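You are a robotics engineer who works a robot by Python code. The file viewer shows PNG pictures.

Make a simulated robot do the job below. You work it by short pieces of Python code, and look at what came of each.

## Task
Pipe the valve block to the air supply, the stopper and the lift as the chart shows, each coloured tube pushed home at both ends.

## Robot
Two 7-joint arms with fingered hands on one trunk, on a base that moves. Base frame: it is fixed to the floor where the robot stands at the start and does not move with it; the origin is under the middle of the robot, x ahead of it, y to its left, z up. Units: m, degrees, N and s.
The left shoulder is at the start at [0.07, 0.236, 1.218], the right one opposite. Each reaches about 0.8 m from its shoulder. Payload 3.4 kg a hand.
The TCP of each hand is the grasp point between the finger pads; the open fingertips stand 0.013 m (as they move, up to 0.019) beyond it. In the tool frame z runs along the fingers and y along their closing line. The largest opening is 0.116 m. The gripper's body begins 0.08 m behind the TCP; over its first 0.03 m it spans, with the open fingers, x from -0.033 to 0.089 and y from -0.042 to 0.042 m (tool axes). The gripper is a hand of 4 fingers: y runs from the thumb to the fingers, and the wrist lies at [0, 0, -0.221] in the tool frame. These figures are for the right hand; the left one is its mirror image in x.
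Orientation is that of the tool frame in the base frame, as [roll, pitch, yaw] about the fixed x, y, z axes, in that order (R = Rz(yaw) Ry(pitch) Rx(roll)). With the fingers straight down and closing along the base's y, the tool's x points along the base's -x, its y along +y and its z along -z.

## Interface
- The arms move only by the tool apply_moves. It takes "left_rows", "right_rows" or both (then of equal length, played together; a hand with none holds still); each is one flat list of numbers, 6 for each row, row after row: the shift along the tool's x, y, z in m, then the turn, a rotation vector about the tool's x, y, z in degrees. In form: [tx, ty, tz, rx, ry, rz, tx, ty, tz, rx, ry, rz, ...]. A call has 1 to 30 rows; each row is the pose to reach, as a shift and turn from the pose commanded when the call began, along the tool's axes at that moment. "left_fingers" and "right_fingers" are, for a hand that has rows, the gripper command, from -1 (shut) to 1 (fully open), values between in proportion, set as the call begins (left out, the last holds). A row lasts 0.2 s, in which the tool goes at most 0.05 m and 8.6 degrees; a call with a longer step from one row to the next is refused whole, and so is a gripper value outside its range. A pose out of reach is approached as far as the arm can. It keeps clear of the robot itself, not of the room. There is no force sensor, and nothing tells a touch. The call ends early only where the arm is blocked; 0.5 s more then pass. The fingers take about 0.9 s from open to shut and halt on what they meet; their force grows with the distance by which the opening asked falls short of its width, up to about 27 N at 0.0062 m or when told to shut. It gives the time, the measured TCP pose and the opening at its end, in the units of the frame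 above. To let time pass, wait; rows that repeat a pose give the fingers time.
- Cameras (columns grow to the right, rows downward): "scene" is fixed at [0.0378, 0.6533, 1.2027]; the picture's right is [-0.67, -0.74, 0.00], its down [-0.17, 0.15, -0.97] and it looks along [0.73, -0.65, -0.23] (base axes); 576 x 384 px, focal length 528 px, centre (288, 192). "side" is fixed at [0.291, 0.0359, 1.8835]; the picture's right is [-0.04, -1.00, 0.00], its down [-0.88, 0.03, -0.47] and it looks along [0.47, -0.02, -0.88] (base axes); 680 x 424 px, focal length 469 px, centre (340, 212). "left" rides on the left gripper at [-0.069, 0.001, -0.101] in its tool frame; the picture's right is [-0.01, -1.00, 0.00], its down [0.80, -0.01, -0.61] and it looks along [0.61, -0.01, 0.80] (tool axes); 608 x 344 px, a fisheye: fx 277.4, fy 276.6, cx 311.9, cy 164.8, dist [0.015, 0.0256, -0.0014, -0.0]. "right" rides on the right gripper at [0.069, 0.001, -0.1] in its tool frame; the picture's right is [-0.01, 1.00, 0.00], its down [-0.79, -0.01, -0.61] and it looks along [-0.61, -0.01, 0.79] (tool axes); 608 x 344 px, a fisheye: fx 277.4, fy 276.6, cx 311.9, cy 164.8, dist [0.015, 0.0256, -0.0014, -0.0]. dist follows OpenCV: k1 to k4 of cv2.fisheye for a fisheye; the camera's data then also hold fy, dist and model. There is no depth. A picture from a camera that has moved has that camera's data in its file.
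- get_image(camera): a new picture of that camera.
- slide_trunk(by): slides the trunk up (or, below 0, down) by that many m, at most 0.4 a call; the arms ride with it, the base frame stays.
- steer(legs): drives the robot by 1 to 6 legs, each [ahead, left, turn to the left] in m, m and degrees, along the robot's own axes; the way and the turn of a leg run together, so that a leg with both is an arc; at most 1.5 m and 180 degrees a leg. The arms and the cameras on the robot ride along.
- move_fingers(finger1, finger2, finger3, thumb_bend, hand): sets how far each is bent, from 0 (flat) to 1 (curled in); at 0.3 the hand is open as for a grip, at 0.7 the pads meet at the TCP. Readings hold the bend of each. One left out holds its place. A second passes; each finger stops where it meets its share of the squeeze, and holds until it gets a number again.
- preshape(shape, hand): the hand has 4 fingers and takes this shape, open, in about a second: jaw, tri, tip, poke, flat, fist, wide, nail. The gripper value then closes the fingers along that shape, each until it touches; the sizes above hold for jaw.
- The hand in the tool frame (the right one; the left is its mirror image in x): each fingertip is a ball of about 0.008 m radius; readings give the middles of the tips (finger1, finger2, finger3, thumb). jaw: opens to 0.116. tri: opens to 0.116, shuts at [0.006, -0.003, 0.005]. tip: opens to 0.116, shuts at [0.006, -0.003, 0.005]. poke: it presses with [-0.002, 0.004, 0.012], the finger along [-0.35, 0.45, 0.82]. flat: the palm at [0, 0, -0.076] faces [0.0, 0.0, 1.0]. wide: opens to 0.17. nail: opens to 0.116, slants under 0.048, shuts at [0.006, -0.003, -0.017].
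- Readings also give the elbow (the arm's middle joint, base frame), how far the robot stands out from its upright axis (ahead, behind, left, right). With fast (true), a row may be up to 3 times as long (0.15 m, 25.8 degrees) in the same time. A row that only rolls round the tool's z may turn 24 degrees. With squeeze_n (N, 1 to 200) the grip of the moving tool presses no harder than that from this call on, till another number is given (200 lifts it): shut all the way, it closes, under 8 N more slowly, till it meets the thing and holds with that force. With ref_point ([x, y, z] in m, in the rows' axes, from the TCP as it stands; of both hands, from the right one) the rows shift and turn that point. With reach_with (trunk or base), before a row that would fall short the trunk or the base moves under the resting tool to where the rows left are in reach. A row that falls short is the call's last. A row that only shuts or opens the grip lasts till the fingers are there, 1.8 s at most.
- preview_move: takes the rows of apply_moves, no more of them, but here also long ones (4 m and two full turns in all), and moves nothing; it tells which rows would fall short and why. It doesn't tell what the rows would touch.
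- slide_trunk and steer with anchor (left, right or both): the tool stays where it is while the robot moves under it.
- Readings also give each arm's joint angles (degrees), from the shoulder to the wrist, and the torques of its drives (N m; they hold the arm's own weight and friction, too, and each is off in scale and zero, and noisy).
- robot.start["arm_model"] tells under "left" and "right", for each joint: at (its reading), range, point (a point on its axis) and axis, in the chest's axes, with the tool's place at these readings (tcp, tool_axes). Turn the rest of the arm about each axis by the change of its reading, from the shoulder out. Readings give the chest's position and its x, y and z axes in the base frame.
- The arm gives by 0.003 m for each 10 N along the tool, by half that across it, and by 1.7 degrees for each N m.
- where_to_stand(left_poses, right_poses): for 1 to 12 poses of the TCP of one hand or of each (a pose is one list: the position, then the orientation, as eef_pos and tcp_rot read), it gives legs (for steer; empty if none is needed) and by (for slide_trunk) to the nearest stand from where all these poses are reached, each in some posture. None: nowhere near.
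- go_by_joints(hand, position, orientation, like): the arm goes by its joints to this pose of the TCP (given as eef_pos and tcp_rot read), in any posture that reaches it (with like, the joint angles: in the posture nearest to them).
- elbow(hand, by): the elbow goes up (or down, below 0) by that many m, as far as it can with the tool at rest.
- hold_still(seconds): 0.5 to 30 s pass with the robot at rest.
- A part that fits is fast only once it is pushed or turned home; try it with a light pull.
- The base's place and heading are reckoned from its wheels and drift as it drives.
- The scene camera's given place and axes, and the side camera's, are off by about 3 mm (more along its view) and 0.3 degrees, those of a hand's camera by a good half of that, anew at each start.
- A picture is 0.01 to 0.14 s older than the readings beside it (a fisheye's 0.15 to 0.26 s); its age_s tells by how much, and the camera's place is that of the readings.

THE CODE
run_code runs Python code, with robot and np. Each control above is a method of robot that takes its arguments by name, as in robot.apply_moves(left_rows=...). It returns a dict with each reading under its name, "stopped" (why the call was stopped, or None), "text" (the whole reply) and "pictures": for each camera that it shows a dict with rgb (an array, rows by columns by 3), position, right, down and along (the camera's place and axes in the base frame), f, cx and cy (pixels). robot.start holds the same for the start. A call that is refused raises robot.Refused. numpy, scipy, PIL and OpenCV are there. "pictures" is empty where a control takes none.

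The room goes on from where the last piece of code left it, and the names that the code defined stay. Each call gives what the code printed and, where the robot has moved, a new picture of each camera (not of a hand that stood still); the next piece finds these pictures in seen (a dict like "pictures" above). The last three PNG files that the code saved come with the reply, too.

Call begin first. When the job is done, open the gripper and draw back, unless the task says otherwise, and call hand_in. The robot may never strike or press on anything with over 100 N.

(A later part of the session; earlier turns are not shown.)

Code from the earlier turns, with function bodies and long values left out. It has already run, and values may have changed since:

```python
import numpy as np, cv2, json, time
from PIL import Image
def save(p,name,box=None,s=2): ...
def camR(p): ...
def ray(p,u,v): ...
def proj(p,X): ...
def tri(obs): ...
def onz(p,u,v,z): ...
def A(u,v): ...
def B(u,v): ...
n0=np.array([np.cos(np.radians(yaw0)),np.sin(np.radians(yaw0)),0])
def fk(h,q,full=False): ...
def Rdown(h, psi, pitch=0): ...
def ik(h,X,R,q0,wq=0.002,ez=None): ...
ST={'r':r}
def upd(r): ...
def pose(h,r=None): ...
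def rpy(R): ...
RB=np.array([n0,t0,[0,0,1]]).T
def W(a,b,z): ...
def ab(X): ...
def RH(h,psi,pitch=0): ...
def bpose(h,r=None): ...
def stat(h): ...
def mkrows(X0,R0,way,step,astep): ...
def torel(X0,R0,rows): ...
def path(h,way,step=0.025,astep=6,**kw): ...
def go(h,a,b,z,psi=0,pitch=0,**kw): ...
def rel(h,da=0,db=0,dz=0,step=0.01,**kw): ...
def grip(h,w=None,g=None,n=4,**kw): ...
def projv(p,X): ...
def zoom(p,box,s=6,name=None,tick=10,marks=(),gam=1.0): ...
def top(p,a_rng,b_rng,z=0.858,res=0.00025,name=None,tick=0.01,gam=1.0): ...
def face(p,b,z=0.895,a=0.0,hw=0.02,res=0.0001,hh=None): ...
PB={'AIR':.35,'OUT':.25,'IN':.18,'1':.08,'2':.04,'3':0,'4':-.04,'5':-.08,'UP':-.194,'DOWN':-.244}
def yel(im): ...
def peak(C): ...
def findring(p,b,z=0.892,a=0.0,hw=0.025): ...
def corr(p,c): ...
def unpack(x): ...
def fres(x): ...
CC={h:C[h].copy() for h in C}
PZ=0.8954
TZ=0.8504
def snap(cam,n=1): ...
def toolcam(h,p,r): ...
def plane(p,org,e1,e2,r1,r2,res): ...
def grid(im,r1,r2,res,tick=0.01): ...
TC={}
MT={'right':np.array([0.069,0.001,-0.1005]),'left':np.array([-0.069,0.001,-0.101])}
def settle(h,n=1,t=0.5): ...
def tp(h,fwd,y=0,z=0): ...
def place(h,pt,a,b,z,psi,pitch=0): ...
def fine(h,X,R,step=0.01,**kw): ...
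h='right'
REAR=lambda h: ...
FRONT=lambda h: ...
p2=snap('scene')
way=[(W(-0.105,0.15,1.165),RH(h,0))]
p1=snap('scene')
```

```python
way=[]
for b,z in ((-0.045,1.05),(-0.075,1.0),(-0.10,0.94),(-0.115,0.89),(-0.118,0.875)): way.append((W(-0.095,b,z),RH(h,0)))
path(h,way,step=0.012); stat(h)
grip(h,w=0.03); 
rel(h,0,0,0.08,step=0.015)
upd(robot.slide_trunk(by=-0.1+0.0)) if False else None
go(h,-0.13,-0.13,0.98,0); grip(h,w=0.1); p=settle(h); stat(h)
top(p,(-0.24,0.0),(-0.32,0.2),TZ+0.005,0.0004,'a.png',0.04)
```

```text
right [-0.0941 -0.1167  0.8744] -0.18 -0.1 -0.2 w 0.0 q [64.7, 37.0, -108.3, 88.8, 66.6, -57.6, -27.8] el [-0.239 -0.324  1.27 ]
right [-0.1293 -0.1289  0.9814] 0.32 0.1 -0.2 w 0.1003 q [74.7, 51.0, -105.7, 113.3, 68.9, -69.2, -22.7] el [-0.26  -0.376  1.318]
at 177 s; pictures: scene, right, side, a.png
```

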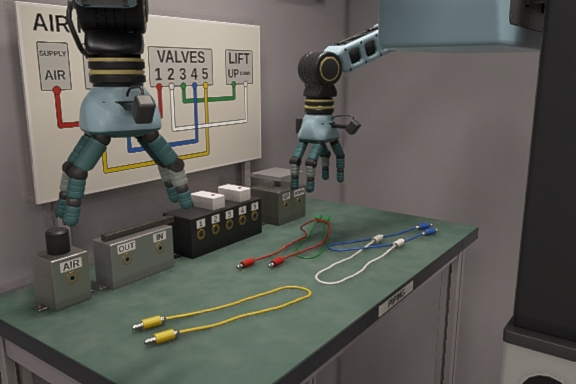

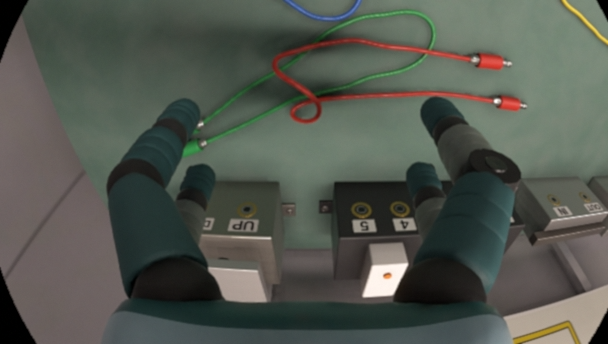

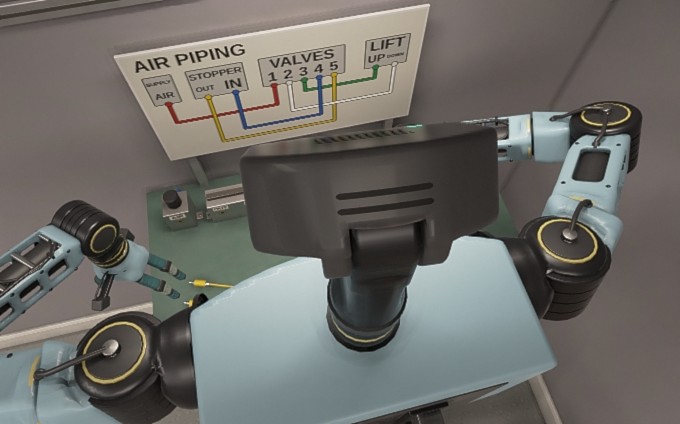

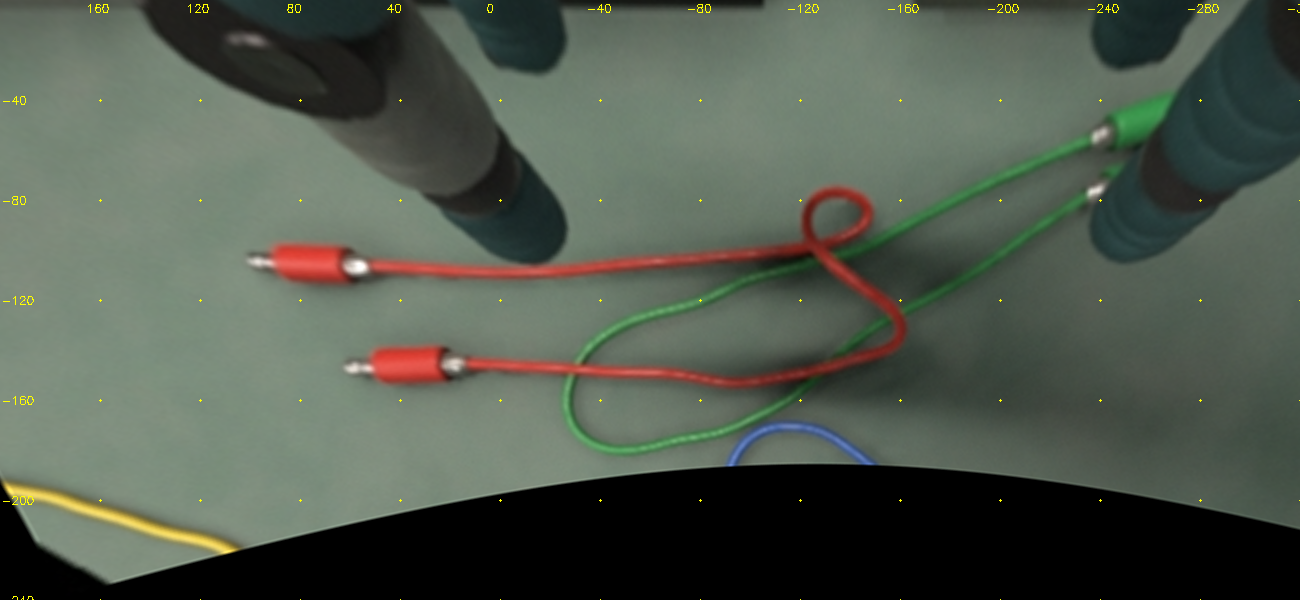

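```python
go('right',-0.16,-0.25,1.05,0)
upd(robot.slide_trunk(by=-0.1)); stat('right'); stat('left')
AX=TZ+0.0073
def cmask(im,col):
    f=im.astype(np.float32)+1; R_,G_,B_=f[...,0],f[...,1],f[...,2]
    if col=='red': return (R_>1.5*G_)&(R_>1.5*B_)&(R_>35)
    if col=='yellow': return (R_>1.7*B_)&(G_>1.5*B_)&(R_>G_)&(R_>45)
    if col=='blue': return (B_>1.45*R_)&(B_>1.25*G_)
    if col=='green': return (G_>1.45*R_)&(G_>1.38*B_)
    if col=='white': return (R_>0.97*G_)&(R_>95)&(B_>0.75*R_)
def findplug(p,col,a,b,psi,name=None,z=None,rad=0.02):
    z=z or AX; res=0.0001; f=np.array([np.cos(np.radians(psi)),np.sin(np.radians(psi)),0]); l=np.array([-f[1],f[0],0])
    r1=(-0.03,0.03); r2=(-0.045,0.055)
    im=plane(p,W(a,b,z),RB@-l,RB@-f,r1,r2,res)
    m=cmask(im,col).astype(np.uint8); m=cv2.morphologyEx(m,cv2.MORPH_CLOSE,np.ones((9,9),np.uint8))
    m=cv2.morphologyEx(m,cv2.MORPH_OPEN,cv2.getStructuringElement(cv2.MORPH_ELLIPSE,(65,65)))
    n,lab,st,cen=cv2.connectedComponentsWithStats(m); out=None
    c0=np.array([-r1[0]/res,-r2[0]/res]); cand=[i for i in range(1,n) if np.linalg.norm(cen[i]-c0)*res<rad]
    im=grid(im,r1,r2,res)
    if cand:
        i=min(cand,key=lambda i:np.linalg.norm(cen[i]-c0)); ys,xs=np.nonzero(lab==i); c=cen[i]
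        w,v=np.linalg.eigh(np.cov(xs,ys)); d=v[:,1]*(-np.sign(v[1,1]))
        P=np.array([a,b,z])-l*(c[0]-c0[0])*res-f*(c[1]-c0[1])*res; ps=psi+np.degrees(np.arctan2(-d[0],-d[1]))
        out=(P,ps,np.sqrt(12*w)*res)
        cs,_=cv2.findContours((lab==i).astype(np.uint8),cv2.RETR_EXTERNAL,cv2.CHAIN_APPROX_NONE); cv2.drawContours(im,cs,-1,(0,255,255),1)
        cv2.line(im,tuple((c-d*330).astype(int)),tuple((c+d*330).astype(int)),(255,0,255),1)
    ST['fp']=cv2.resize(im,None,fx=.6,fy=.6,interpolation=cv2.INTER_AREA)
    if name: Image.fromarray(ST['fp']).save(name)
    return out
def gpose(h,P,psi,hgt,back=0.0035):
    f=np.array([np.cos(np.radians(psi)),np.sin(np.radians(psi))])
    return place(h,FRONT(h),P[0]-back*f[0],P[1]-back*f[1],TZ+0.008+hgt,psi)
h='left'
grip(h,w=0.034)
path(h,[gpose(h,(-0.105,0.075),88,0.09),gpose(h,(-0.105,0.075),88,0.03)]); p=settle(h,2); stat(h)
o=findplug(p,'red',-0.105,0.075,88,'a.png'); print(o)
```

```text
right [-0.1588 -0.2507  0.949 ] -0.28 -0.3 -0.1 w 0.1003 q [84.1, 80.3, -105.1, 126.4, 76.1, -73.6, -41.6] el [-0.377 -0.445  1.262]
left [-0.1989  0.3891  0.9489] -20.28 -0.1 0.1 w 0.1153 q [81.3, 92.5, -104.2, 132.6, 74.2, -73.0, -67.8] el [-0.431  0.562  1.268]
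left [-0.1061  0.0523  0.8956] 88.32 0.2 0.1 w 0.0334 q [69.8, 16.4, -96.3, 91.4, 70.1, -78.7, 76.4] el [-0.196  0.341  1.182]
(array([-0.1081,  0.073 ,  0.8577]), np.float64(86.92508887896115), array([0.0132, 0.0263]))
at 189 s; pictures: scene, right, left, side, a.png
```

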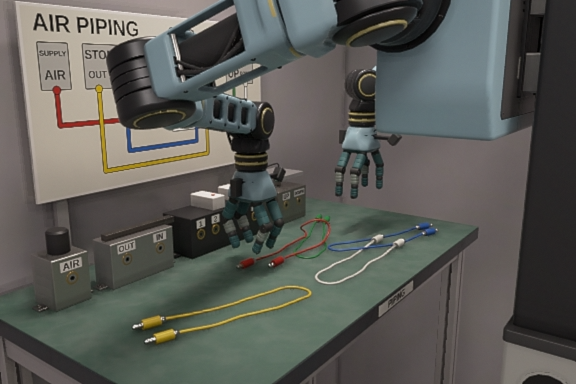

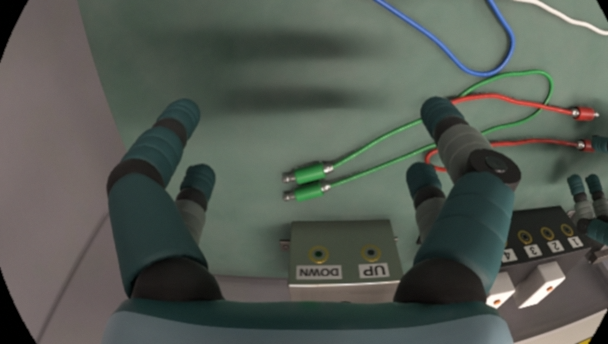

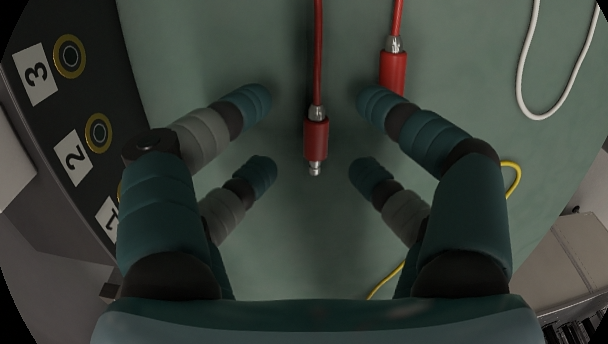

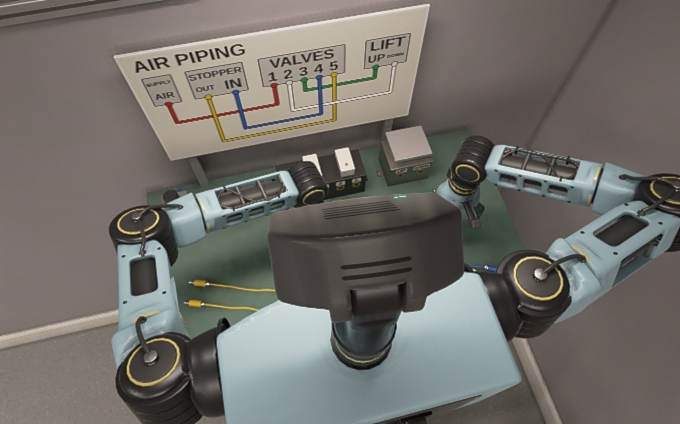

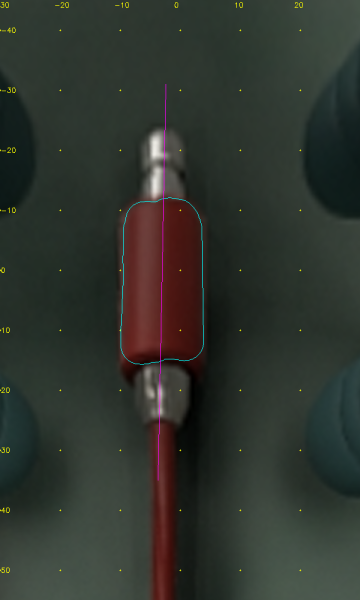

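```python
def inhand(h,p,zt=0.0057,r1=(-0.025,0.025),r2=(-0.065,0.03),res=0.000125,gam=0.7):
    X,R=ST['est',h]; s=1 if h=='right' else -1
    Xc=p['position']-R@TCM[h]
    im=plane(p,Xc+R@np.array([0,0,zt]),R[:,1]*-s,R[:,0]*s,r1,r2,res)
    return grid((255*(im/255.)**gam).astype(np.uint8),r1,r2,res)
TCM={hh:MT[hh]+camR(TC[hh])@CC[hh][:3] for hh in MT}; print(TCM)
grip(h,w=0.024); p=settle(h); o=findplug(p,'red',o[0][0],o[0][1],o[1]); print(o)
fine(h,*gpose(h,o[0],o[1],0.008,0.0045),step=0.008); p=settle(h); o=findplug(p,'red',o[0][0],o[0][1],o[1]); print(o)
fine(h,*gpose(h,o[0],o[1],0.0008,0.0045),step=0.004); p=settle(h,2); stat(h); X,R=ST['est',h]; print(ab(X+R@FRONT(h)))
pre=inhand(h,p); Image.fromarray(pre).save('a.png')
```

```text
{'right': array([ 0.0715,  0.0014, -0.1013]), 'left': array([-0.066 ,  0.0006, -0.1001])}
(array([-0.1081,  0.0728,  0.8577]), np.float64(87.14283419439074), array([0.0132, 0.0266]))
(array([-0.1075,  0.0723,  0.8577]), np.float64(78.21409329291973), array([0.0117, 0.026 ]))
left [-0.1091  0.0503  0.8648] 78.32 0.1 -0.2 w 0.0241 q [69.0, 14.9, -100.2, 89.2, 68.9, -74.8, 67.3] el [-0.198  0.33   1.176]
[-0.1065  0.0687  0.8597]
at 194 s; pictures: scene, left, side, a.png
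```

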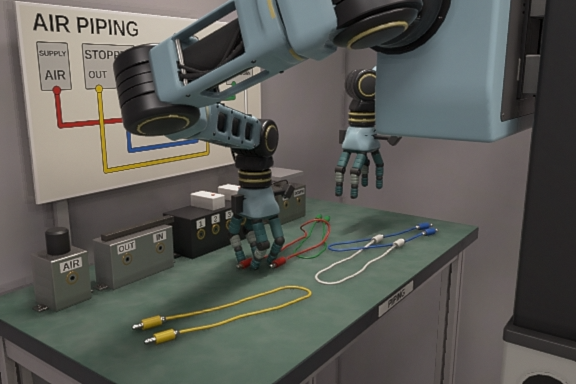

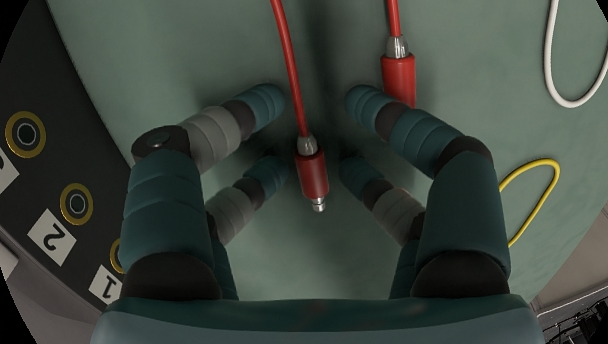

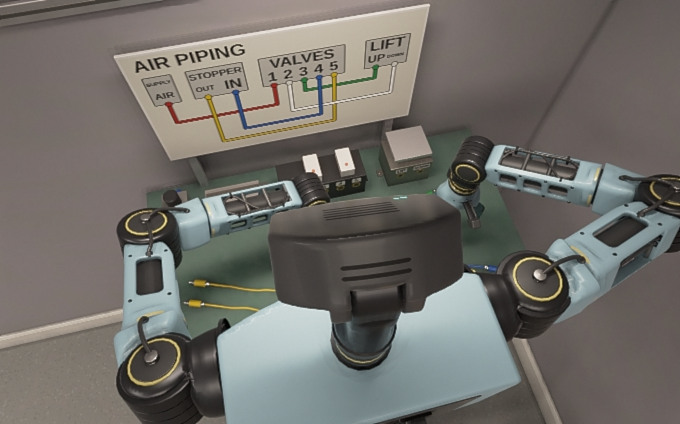

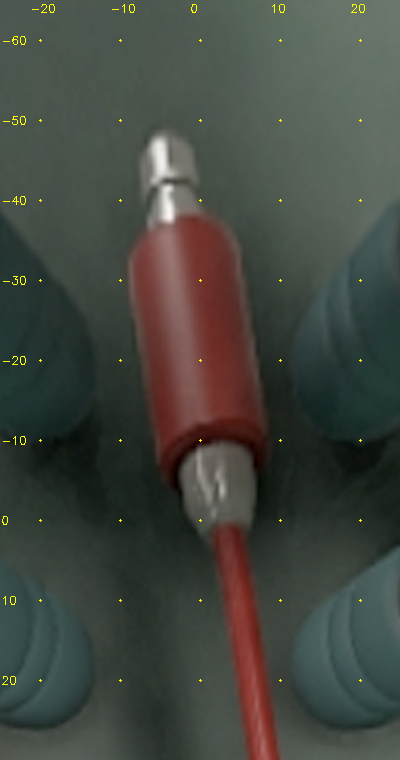

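```python
from scipy.ndimage import map_coordinates, gaussian_filter, gaussian_filter1d
from scipy.optimize import minimize
def cmeas(im,col):
    f=im.astype(np.float32); R_,G_,B_=f[...,0],f[...,1],f[...,2]; S_=(R_+G_+B_)/3+25
    return {'red':(R_-G_)/S_,'yellow':((R_+G_)/2-B_)/S_,'blue':(B_-(R_+G_)/2)/S_,'green':(G_-(R_+B_)/2)/S_,'white':np.log(R_+15)}[col]
RS=0.007; LS=0.025
def fitsleeve(p,org,f,l,col,rng=0.006,arng=15,half=0.009,frng=(0.006,0.026)):
    # org: guess of sleeve middle on its axis; f forward, l left (world). returns sleeve front centre, direction, width
    res=0.0002; r1=(-0.03,0.03); r2=(-0.045,0.045); up=np.cross(f,l)
    im=plane(p,org,-l,-f,r1,r2,res); M=gaussian_filter(cmeas(im,col),1.5); Gx=np.gradient(M,axis=1); Gy=np.gradient(M,axis=0)
    ss=np.linspace(-half,half,31)
    def samp(G,x,y): return map_coordinates(G,[(y-r2[0])/res,(x-r1[0])/res],order=1)
    def score(v):
        x=v[0]+ss*np.tan(v[1]); w=v[2]/np.cos(v[1])
        return np.mean(samp(Gx,x-w,ss)-samp(Gx,x+w,ss))
    best=max(((score((x,t,RS)),x,t) for x in np.arange(-rng,rng,0.0004) for t in np.radians(np.arange(-arng,arng+1,2))))
    s=minimize(lambda v:-score((v[0]*1e-3,v[1]*0.05,v[2]*1e-3)),[best[1]*1e3,best[2]/0.05,RS*1e3],method='Nelder-Mead',options=dict(initial_simplex=np.array([best[1]*1e3,best[2]/0.05,RS*1e3])+np.vstack([np.zeros(3),np.eye(3)*0.3])))
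    x0,t,w=s.x[0]*1e-3,s.x[1]*0.05,s.x[2]*1e-3
    ys=-np.arange(frng[0],frng[1],0.0001); sc_=np.zeros_like(ys)
    for dx in np.linspace(-0.0055,0.0055,12): sc_+=samp(Gy,x0+ys*np.tan(t)+dx,ys+0.7*(RS-np.sqrt(RS**2-dx**2)))
    yf=ys[np.argmax(sc_)]
    d=f*np.cos(t)+l*np.sin(t); Pr=org-l*(x0+yf*np.tan(t))-f*yf
    ry=Pr-p['position']; ry/=np.linalg.norm(ry); Pf=Pr-d*RS*abs(ry@d)/abs(ry@up)
    v=grid((255*(im/255.)**0.7).astype(np.uint8),r1,r2,res); px=lambda x,y:(int(round((x-r1[0])/res)),int(round((y-r2[0])/res)))
    for sg in(-1,1): cv2.line(v,px(x0-half*np.tan(t)+sg*w,-half),px(x0+half*np.tan(t)+sg*w,half),(0,255,255),1)
    cv2.line(v,px(x0-.04*np.tan(t),-.04),px(x0+.04*np.tan(t),.04),(255,0,255),1); cv2.drawMarker(v,px(x0+yf*np.tan(t),yf),(0,255,255),0,9)
    ST['fp']=v
    return Pf,d,2*w
def findplug(p,col,a,b,psi,name=None,z=None,rng=0.008,arng=16):
    P=np.array([a,b,z or AX])
    for it in range(2):
        f=np.array([np.cos(np.radians(psi)),np.sin(np.radians(psi)),0]); l=np.array([-f[1],f[0],0])
        Pf,d,w=fitsleeve(p,W(*P),RB@f,RB@l,col,rng if it==0 else 0.002,arng if it==0 else 4)
        P=ab(Pf-d*LS/2); db=RB.T@d; psi=psi+((np.degrees(np.arctan2(db[1],db[0]))-psi+180)%360-180)
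    if name: Image.fromarray(ST['fp']).save(name)
    return P,round(float(psi),2),round(w,4)
o=findplug(p,'red',-0.1075,0.0723,84); print(o); v1=ST['fp']
fine(h,*gpose(h,o[0],o[1],0.0005),step=0.004); p=settle(h,2); stat(h); X,R=ST['est',h]; print(ab(X+R@FRONT(h)))
o=findplug(p,'red',o[0][0],o[0][1],o[1]); print(o)
pre=inhand(h,p); Image.fromarray(np.hstack([np.vstack([v1,ST['fp']])[70:830],pre])).save('a.png')
```

```text
(array([-0.1071,  0.0695,  0.8577]), 86.86, np.float64(0.0132))
left [-0.1088  0.0486  0.8645] 86.72 -0.2 0.1 w 0.0241 q [68.0, 14.1, -99.0, 88.0, 68.5, -75.8, 75.0] el [-0.202  0.327  1.17 ]
[-0.1085  0.067   0.8598]
(array([-0.1079,  0.0703,  0.8577]), 87.66, np.float64(0.0132))
at 196 s; pictures: scene, left, side, a.png
```

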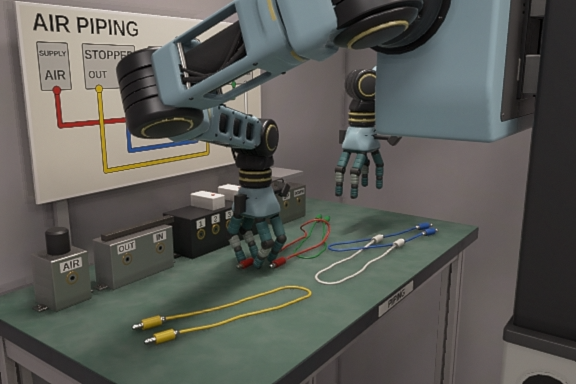

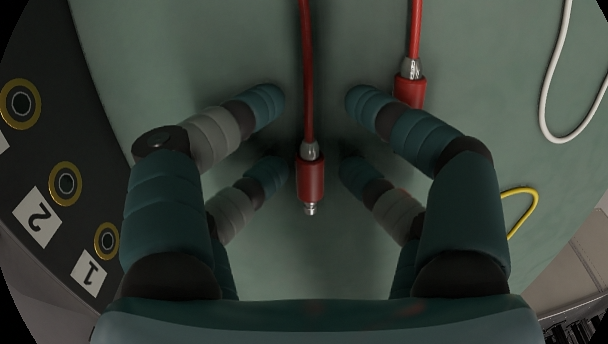

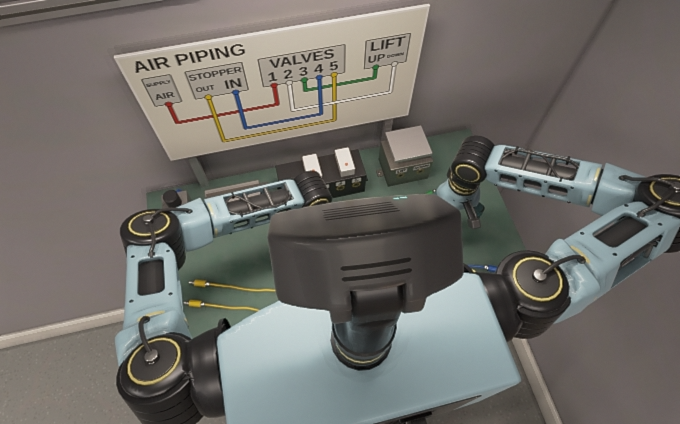

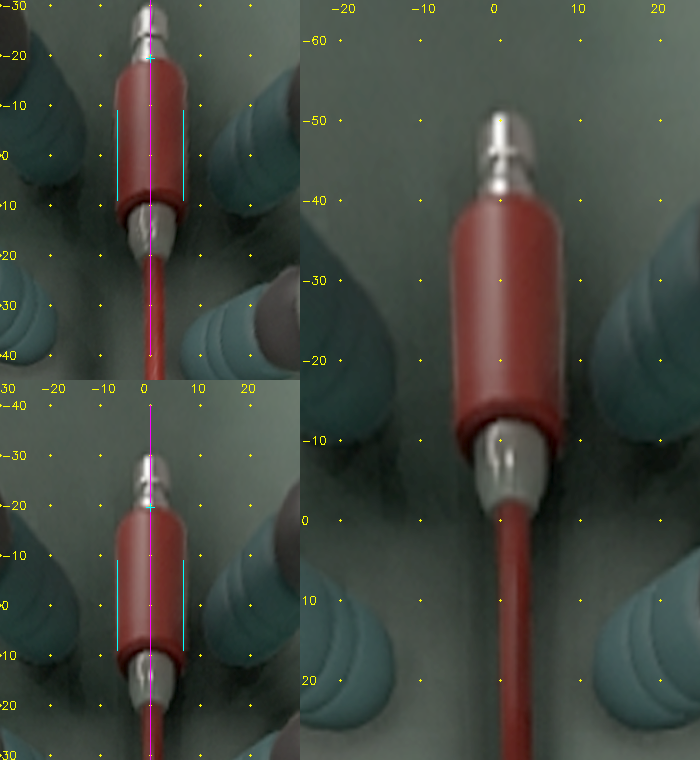

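```python
def tool(h,fwd=0,left=0,down=0,n=1,rot=(0,0,0),**kw):
    s=1 if h=='right' else -1
    v=np.array([-s*fwd,s*left,down,*rot]); rows=[]
    for i in range(1,n+1): rows+=[float(x) for x in v*i/n]
    return upd(robot.apply_moves(**{h+'_rows':rows},**kw))
def toolfit(h,p,col,fw=0.0225,zt=0.0057,**kw):
    X,R=ST['est',h]; s=1 if h=='right' else -1; Xc=p['position']-R@TCM[h]; f=-s*R[:,0]; l=s*R[:,1]
    org=Xc+f*fw+R[:,2]*zt; Pf,d,w=fitsleeve(p,org,f,l,col,**kw)
    return np.array([(Pf-Xc)@f,(Pf-Xc)@l])*1e3,round(np.degrees(np.arctan2(d@l,d@f)),2),round(w*1e3,2)
tool(h,left=-0.0015); p=settle(h,2); print(toolfit(h,p,'red'),ab(ST['est',h][0]))
for i in range(4):
    tool(h,down=0.001); p=settle(h,2); print(toolfit(h,p,'red'),ab(ST['est',h][0]),ST['r']['left_fingertips'],ST['r']['left_joint torques'])
```

```text
(array([33.549,  0.3  ]), np.float64(0.0), np.float64(13.0)) [-0.1085  0.0479  0.8638]
(array([33.4554,  0.9003]), np.float64(0.75), np.float64(13.08)) [-0.1082  0.0479  0.8637] [[-0.0186, 0.0202, 0.0054], [0.019, 0.0197, 0.0052], [0.0187, -0.0196, 0.0046], [-0.0193, -0.0196, 0.0042]] [9.8, -0.06, 3.32, 0.7, 0.02, 0.32, -0.2]
(array([34.1093,  1.5   ]), np.float64(0.0), np.float64(13.0)) [-0.1072  0.0483  0.8642] [[-0.0187, 0.0203, 0.0041], [0.019, 0.0197, 0.0052], [0.0192, -0.0204, 0.0055], [-0.0193, -0.0196, 0.0042]] [9.1, -0.25, 2.62, 0.43, 0.0, 0.36, -0.28]
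(array([34.016 ,  1.4084]), np.float64(1.19), np.float64(13.21)) [-0.1074  0.0482  0.8643] [[-0.0199, 0.0197, 0.0048], [0.019, 0.0209, 0.0054], [0.0192, -0.0204, 0.0055], [-0.0193, -0.0196, 0.0042]] [8.4, -0.14, 2.5, 1.22, 0.07, 0.6, -0.21]
(array([33.642 ,  0.9922]), np.float64(0.65), np.float64(13.16)) [-0.1086  0.0479  0.8643] [[-0.0199, 0.0197, 0.0048], [0.0193, 0.0202, 0.0044], [0.0192, -0.0204, 0.0055], [-0.0193, -0.0196, 0.0042]] [7.64, -0.55, 2.13, 0.98, 0.2, 0.67, -0.21]
at 201 s; pictures: scene, side
```

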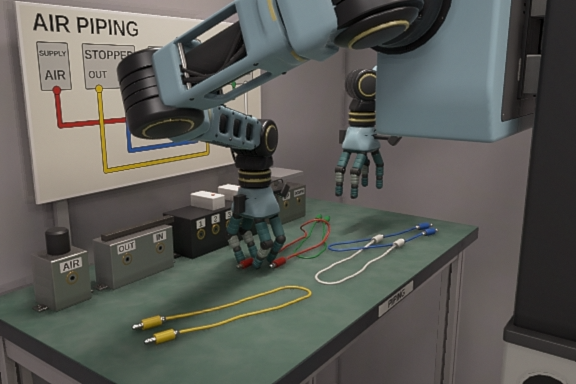

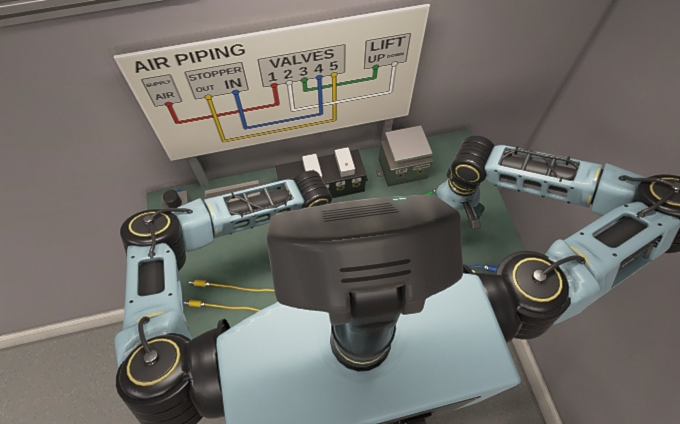

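```python
def tcam(h,p):
    q=dict(p); q['position']=TCM[h]; q['right'],q['down'],q['along']=camR(TC[h]).T; return q
def toolfit(h,p,col,fw=0.0225,zt=0.0057,**kw):
    s=1 if h=='right' else -1; f=np.array([-s,0,0.]); l=np.array([0,s,0.])
    Pf,d,w=fitsleeve(tcam(h,p),f*fw+np.array([0,0,zt]),f,l,col,**kw)
    return [round(float(x),2) for x in (Pf@f*1e3,Pf@l*1e3,np.degrees(np.arctan2(d@l,d@f)),w*1e3)]
def inhand(h,p,zt=0.0057,r1=(-0.02,0.02),r2=(-0.065,0.025),res=0.000125,gam=0.7):
    s=1 if h=='right' else -1
    im=plane(tcam(h,p),[0,0,zt],[0,-s,0],[s,0,0],r1,r2,res)
    return grid((255*(im/255.)**gam).astype(np.uint8),r1,r2,res)
tool(h,down=-0.004,n=2); p=settle(h,2); print(toolfit(h,p,'red'),ab(ST['est',h][0]),ST['r']['left_joint torques']); i0=inhand(h,p)
grip(h,g=-1,n=6,squeeze_n=200); p=settle(h,2); print(toolfit(h,p,'red'),ST['r']['left_fingertips'],ST['r']['left_gripper_width']); i1=inhand(h,p)
tool(h,down=-0.04,n=5); p=settle(h,2); print(toolfit(h,p,'red'),ST['r']['left_fingertips'],ST['r']['left_gripper_width']); i2=inhand(h,p)
Image.fromarray(np.hstack([i0,i1,i2])).save('a.png')
```

```text
[32.8, 1.01, 0.72, 12.84] [-0.1077  0.047   0.8647] [9.86, 0.07, 3.36, 1.05, 0.02, 0.26, -0.22]
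[31.53, 2.44, 5.09, 8.95] [[-0.0183, 0.0047, 0.0053], [0.0193, 0.0113, 0.0047], [0.0193, -0.0112, 0.004], [-0.0191, -0.0063, 0.0056]] 0.0
[22.25, 5.9, 0.0, 14.2] [[-0.0194, 0.0056, 0.0057], [0.0198, 0.0031, 0.0022], [0.0194, -0.005, 0.0015], [-0.0199, -0.005, 0.004]] 0.0
at 208 s; pictures: scene, left, side, a.png
```

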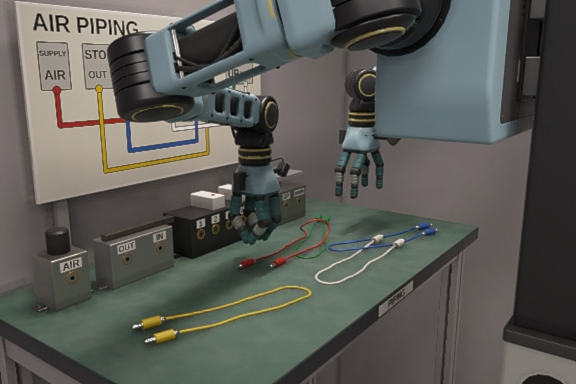

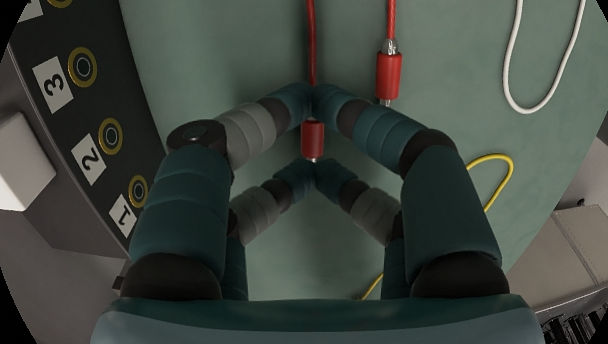

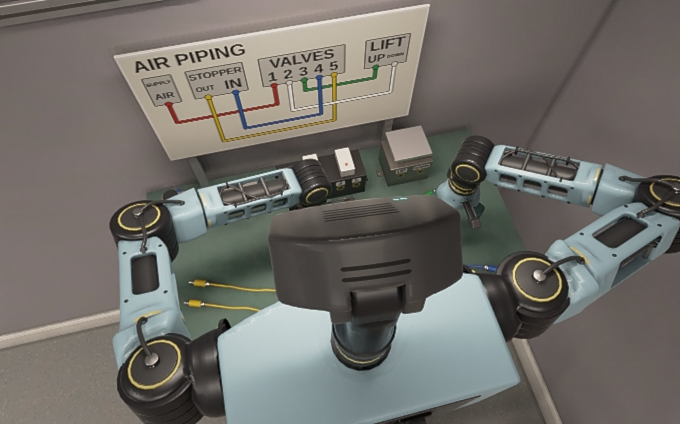

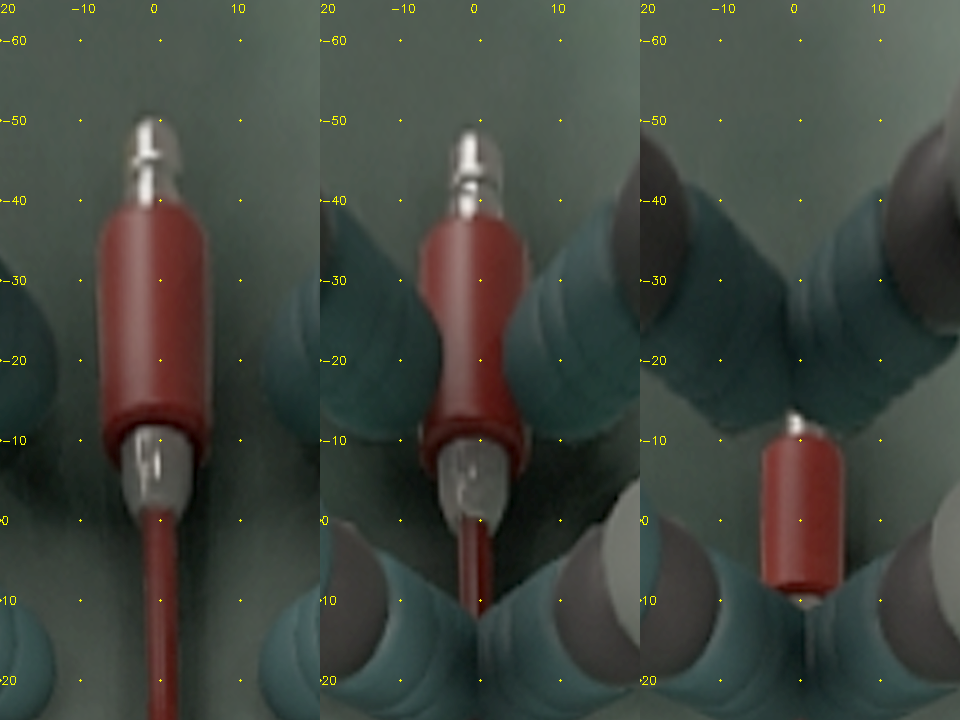

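```python
grip(h,w=0.03); tool(h,down=-0.04,n=3)
r=upd(robot.preshape(shape='nail',hand=h)); print(r['left_fingertips'])
ims=[]
for w in (0.048,0.036,0.024,0.014,0.008):
    r=grip(h,w=w); print(w,r['left_gripper_width'],r['left_fingertips'],r['left_bend'])
    if w in(0.024,0.014):
        p=settle(h,2); r1=(-0.06,0.06); r2=(-0.06,0.02)
        ims.append(grid((255*(plane(tcam(h,p),[0.019,0,0],[0,1,0],[0,0,1],r1,r2,0.0002)/255.)**.6).astype(np.uint8),r1,r2,0.0002))
Image.fromarray(np.hstack(ims)).save('a.png')
```

```text
[[-0.0189, 0.0654, 0.0049], [0.0195, 0.0648, 0.0048], [0.0197, -0.0636, 0.0049], [-0.0197, -0.0648, 0.0056]]
0.048 0.0483 [[-0.0193, 0.028, -0.0139], [0.0192, 0.0275, -0.0146], [0.0184, -0.0278, -0.0126], [-0.019, -0.0282, -0.0131]] [0.58, 0.58, 0.58, 0.48]
0.036 0.0348 [[-0.0188, 0.0244, -0.0164], [0.018, 0.025, -0.0166], [0.0186, -0.0261, -0.0173], [-0.019, -0.0253, -0.0169]] [0.61, 0.61, 0.61, 0.48]
0.024 0.023 [[-0.0195, 0.0205, -0.0181], [0.0191, 0.0202, -0.0176], [0.0192, -0.0205, -0.0168], [-0.0187, -0.0205, -0.0167]] [0.66, 0.67, 0.67, 0.48]
0.014 0.0135 [[-0.019, 0.0153, -0.0171], [0.019, 0.0148, -0.0172], [0.0186, -0.0151, -0.0164], [-0.019, -0.0164, -0.0168]] [0.71, 0.71, 0.71, 0.48]
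0.008 0.0081 [[-0.0187, 0.0127, -0.0184], [0.0188, 0.0112, -0.018], [0.0187, -0.0109, -0.0176], [-0.0188, -0.0124, -0.0172]] [0.73, 0.73, 0.73, 0.48]
at 220 s; pictures: scene, left, side, a.png
```

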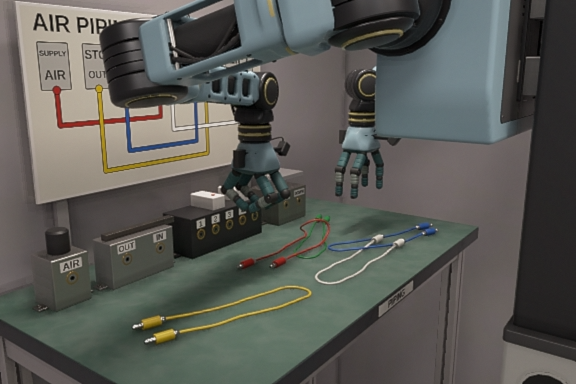

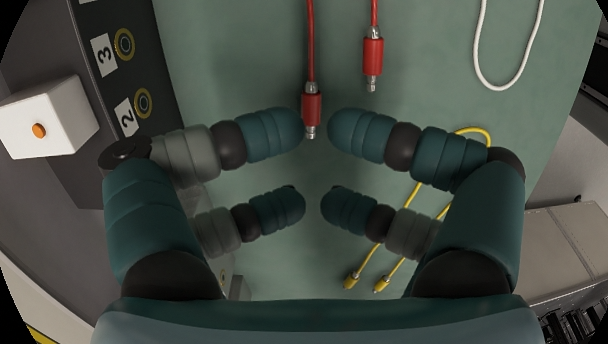

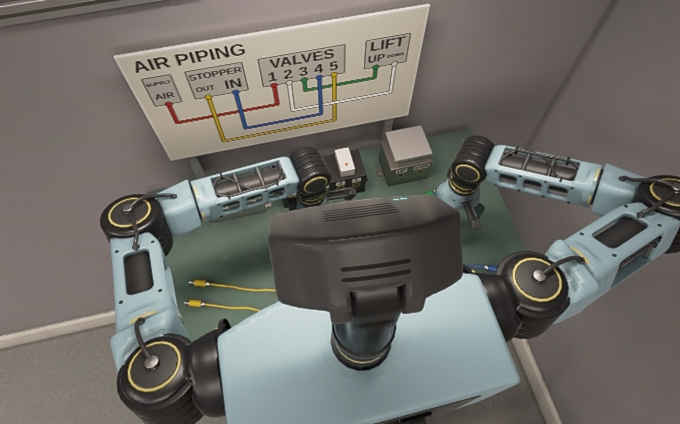

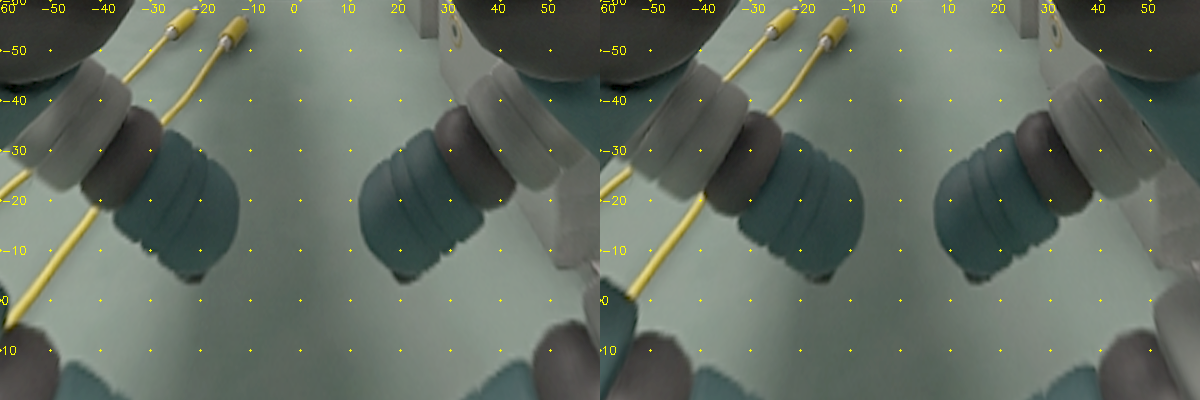

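```python
def jac(h,q):
    X,R,pts=fk(h,q,True); J=[]
    for i in range(7):
        q2=np.array(q,float); q2[i]+=0.01; J.append((fk(h,q2)[0]-X)/np.radians(0.01))
    return np.array(J)
def tq(h,n=3):
    return np.mean([upd(robot.hold_still(seconds=0.5))[h+'_joint torques'] for i in range(n)],0)
upd(robot.preshape(shape='jaw',hand=h)); grip(h,w=0.024)
TZ=0.851; AX=TZ+0.007
path(h,[gpose(h,o[0],o[1],0.02)],step=0.015); p=settle(h,2); o=findplug(p,'red',o[0][0],o[0][1],o[1]); print(o)
fine(h,*gpose(h,o[0],o[1],0.005),step=0.008); p=settle(h,2); t=toolfit(h,p,'red'); print(t,ab(ST['est',h][0]))
z=ab(ST['est',h][0])[2]
tool(h,left=(t[1]-0.9)*1e-3,down=z-0.863,n=2); p=settle(h,2); print(toolfit(h,p,'red'),ab(ST['est',h][0]),ST['r']['left_joint torques']); i0=inhand(h,p)
grip(h,g=-1,n=6,squeeze_n=6); p=settle(h,2); print(toolfit(h,p,'red'),ST['r']['left_fingertips'],ST['r']['left_gripper_width']); i1=inhand(h,p)
tool(h,down=-0.012,n=4); p=settle(h,2); print(toolfit(h,p,'red'),ST['r']['left_fingertips'],ST['r']['left_gripper_width']); i2=inhand(h,p)
p=settle(h,2,3); print(toolfit(h,p,'red'),ST['r']['left_fingertips'],ST['r']['left_gripper_width']); i3=inhand(h,p)
Image.fromarray(np.hstack([i0,i1,i2,i3])).save('a.png')
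```

```text
(array([-0.1082,  0.0686,  0.858 ]), 86.68, np.float64(0.0124))
[30.75, -0.8, -0.0, 12.4] [-0.1093  0.0474  0.8683]
[34.95, 0.7, -0.0, 13.0] [-0.1076  0.0471  0.8642] [9.53, 0.39, 2.92, 1.08, 0.02, 0.36, -0.22]
[35.05, 0.35, 2.49, 10.91] [[-0.0191, 0.0083, 0.0044], [0.019, 0.0129, 0.0033], [0.02, -0.012, 0.005], [-0.0188, -0.0059, 0.0057]] 0.0
[35.05, 0.36, 2.49, 10.94] [[-0.0195, 0.0087, 0.0063], [0.019, 0.0129, 0.0033], [0.02, -0.012, 0.005], [-0.0188, -0.0059, 0.0057]] 0.0
[35.05, 0.22, 1.74, 11.01] [[-0.0195, 0.0087, 0.0063], [0.019, 0.0129, 0.0033], [0.02, -0.012, 0.005], [-0.0188, -0.0059, 0.0057]] 0.0
at 235 s; pictures: scene, left, side, a.png
```

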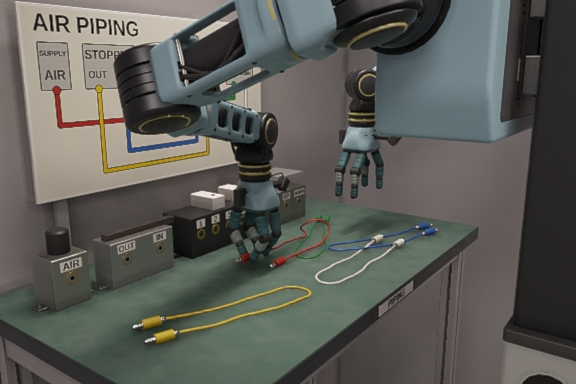

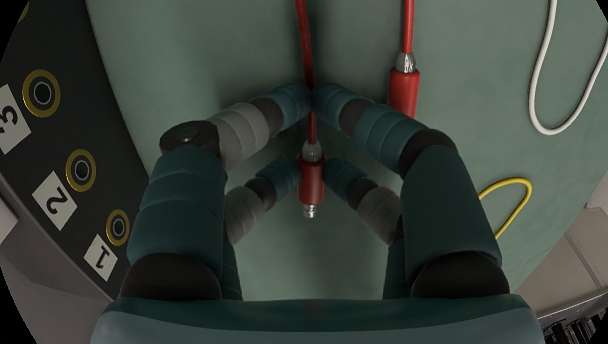

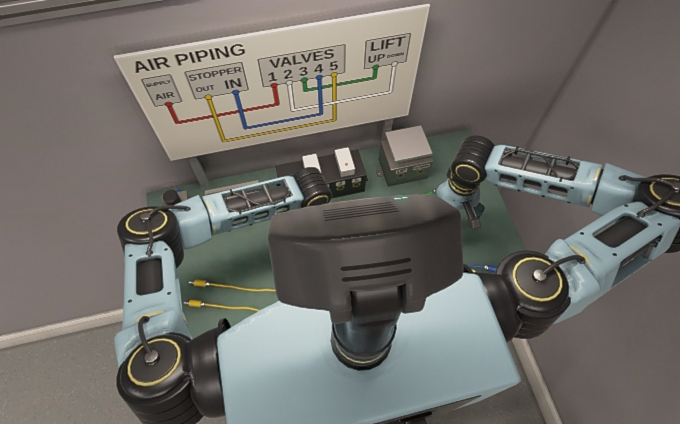

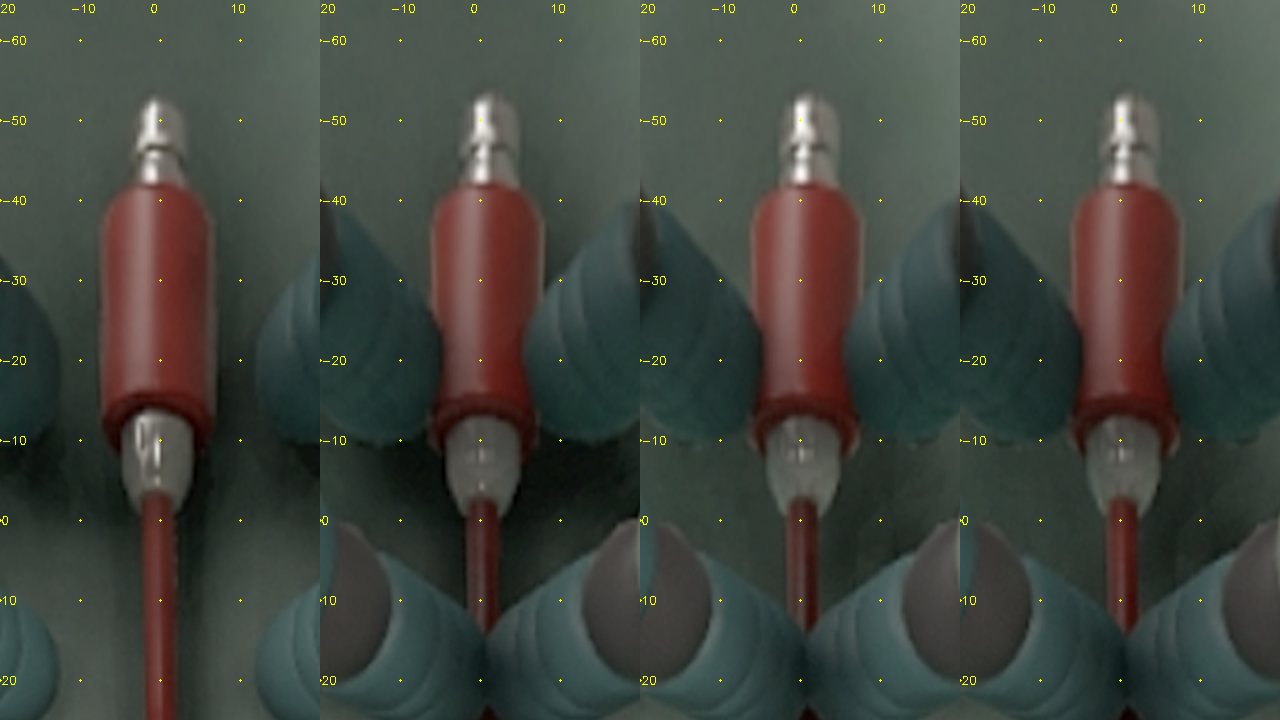

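```python
ims=[]
for sq in (9,12,15):
    grip(h,g=-1,n=5,squeeze_n=sq); p=settle(h,2,2); t=toolfit(h,p,'red'); print(sq,t,ST['r']['left_fingertips']); ims.append(inhand(h,p))
    if t[0]<34.4: break
Image.fromarray(np.hstack(ims)).save('a.png')
```

```text
9 [34.58, 0.49, 2.01, 10.59] [[-0.0189, 0.0079, 0.0053], [0.019, 0.0129, 0.0033], [0.0194, -0.0108, 0.0047], [-0.0185, -0.0066, 0.0052]]
12 [34.5, 0.97, 3.18, 9.99] [[-0.0189, 0.0079, 0.0053], [0.0188, 0.0119, 0.0046], [0.0194, -0.0108, 0.0047], [-0.0185, -0.0066, 0.0052]]
15 [35.7, 4.94, 8.75, 14.05] [[-0.0189, 0.0079, 0.0053], [0.0188, 0.0119, 0.0046], [0.0194, -0.0108, 0.0047], [-0.0186, -0.0041, 0.0049]]
at 245 s; pictures: scene, side, a.png
```

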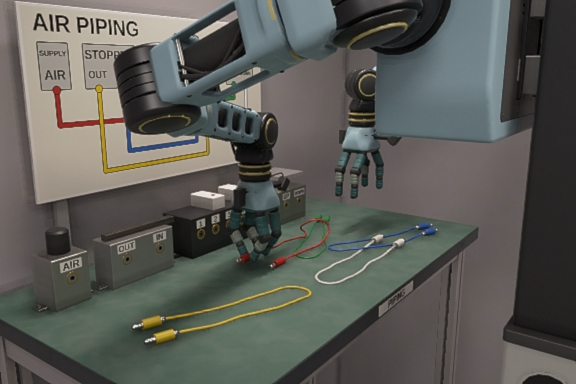

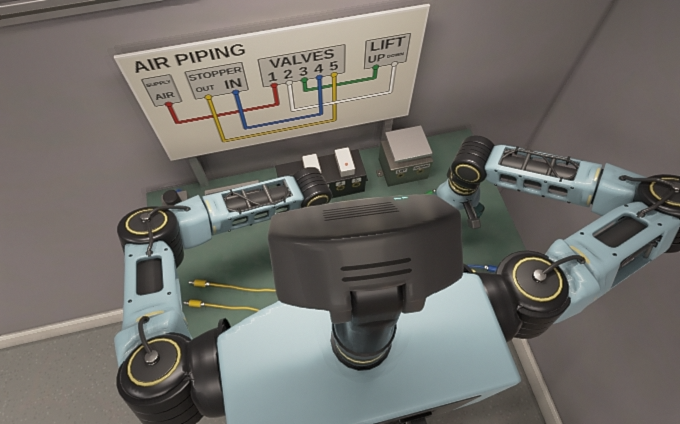

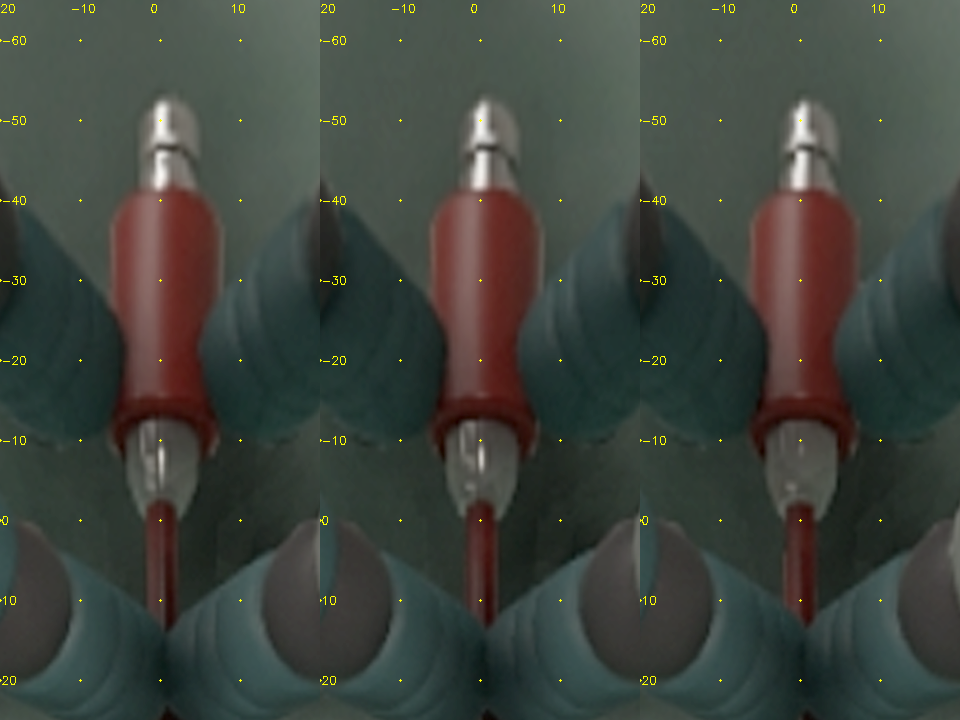

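```python
grip(h,g=-1,n=2,squeeze_n=10)
path(h,[(W(-0.11,0.05,0.92),RH(h,87)),(W(-0.10,0.08,0.92),RH(h,0)),(W(-0.085,0.08,0.902),RH(h,0))],step=0.012,astep=5); stat(h)
grip('right',w=0.07)
path('right',[(W(-0.13,-0.12,0.97),RH('right',68,-20)),(W(-0.085,-0.05,0.92),RH('right',68,-35))]); stat('right')
p=settle(h,2); q=settle('right',3)
print(toolfit(h,p,'red'))
def sideview(q,b,a_rng=(-0.11,0.01),z_rng=(0.875,0.925),res=0.000125,gam=0.7):
    r1=a_rng; r2=(-z_rng[1]+PZ,-z_rng[0]+PZ)
    im=plane(q,W(0,b,PZ),n0,[0,0,-1],r1,r2,res); return grid((255*(im/255.)**gam).astype(np.uint8),r1,r2,res)
Image.fromarray(sideview(q,0.08)).save('a.png'); Image.fromarray(inhand(h,p,r2=(-0.1,0.02))).save('b.png')
for k in '12345': print(k,findring(q,PB[k],PZ,0,0.02),findring(p,PB[k],PZ,0,0.02))
```

```text
left [-0.0834  0.079   0.9013] 0.12 0.3 0.1 w 0.0 q [77.0, 19.1, -101.9, 91.0, 77.2, -74.4, -15.0] el [-0.19   0.351  1.213]
right [-0.0875 -0.0499  0.9208] 68.22 -35.2 -0.0 w 0.0708 q [72.4, 58.8, -103.3, 116.0, 73.9, -34.4, -99.6] el [-0.291 -0.403  1.224]
[33.0, 0.88, 3.01, 9.97]
1 (np.float64(0.07753373042345048), np.float64(0.8961941992525011), np.float32(0.72490317), array([278.696 , 179.7812])) (np.float64(0.08021633139103651), np.float64(0.8962734708487987), np.float32(0.896955), array([313.6647, 249.4108]))
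2 (np.float64(0.03805929576158523), np.float64(0.8963018833518028), np.float32(0.77248406), array([256.9864, 169.5642])) (np.float64(0.0402368326485157), np.float64(0.8962173663944006), np.float32(0.88942486), array([252.5955, 247.719 ]))
3 (np.float64(-0.0012559317409992221), np.float64(0.8964663348913192), np.float32(0.5711552), array([229.0609, 156.2831])) (np.float64(-0.00253158079981804), np.float64(0.8926428415447474), np.float32(0.016237956), array([193.9008, 239.6099]))
4 (np.float64(-0.03705819536447525), np.float64(0.8914097240120172), np.float32(0.13082905), array([197.365 , 133.2195])) None
5 (np.float64(-0.08038220289796591), np.float64(0.8964217558592558), np.float32(0.8725318), array([144.5987, 113.9994])) (np.float64(-0.07997372160255908), np.float64(0.8964198234319687), np.float32(0.56657535), array([105.7816, 233.8478]))
at 258 s; pictures: scene, right, left, side, a.png, b.png
```

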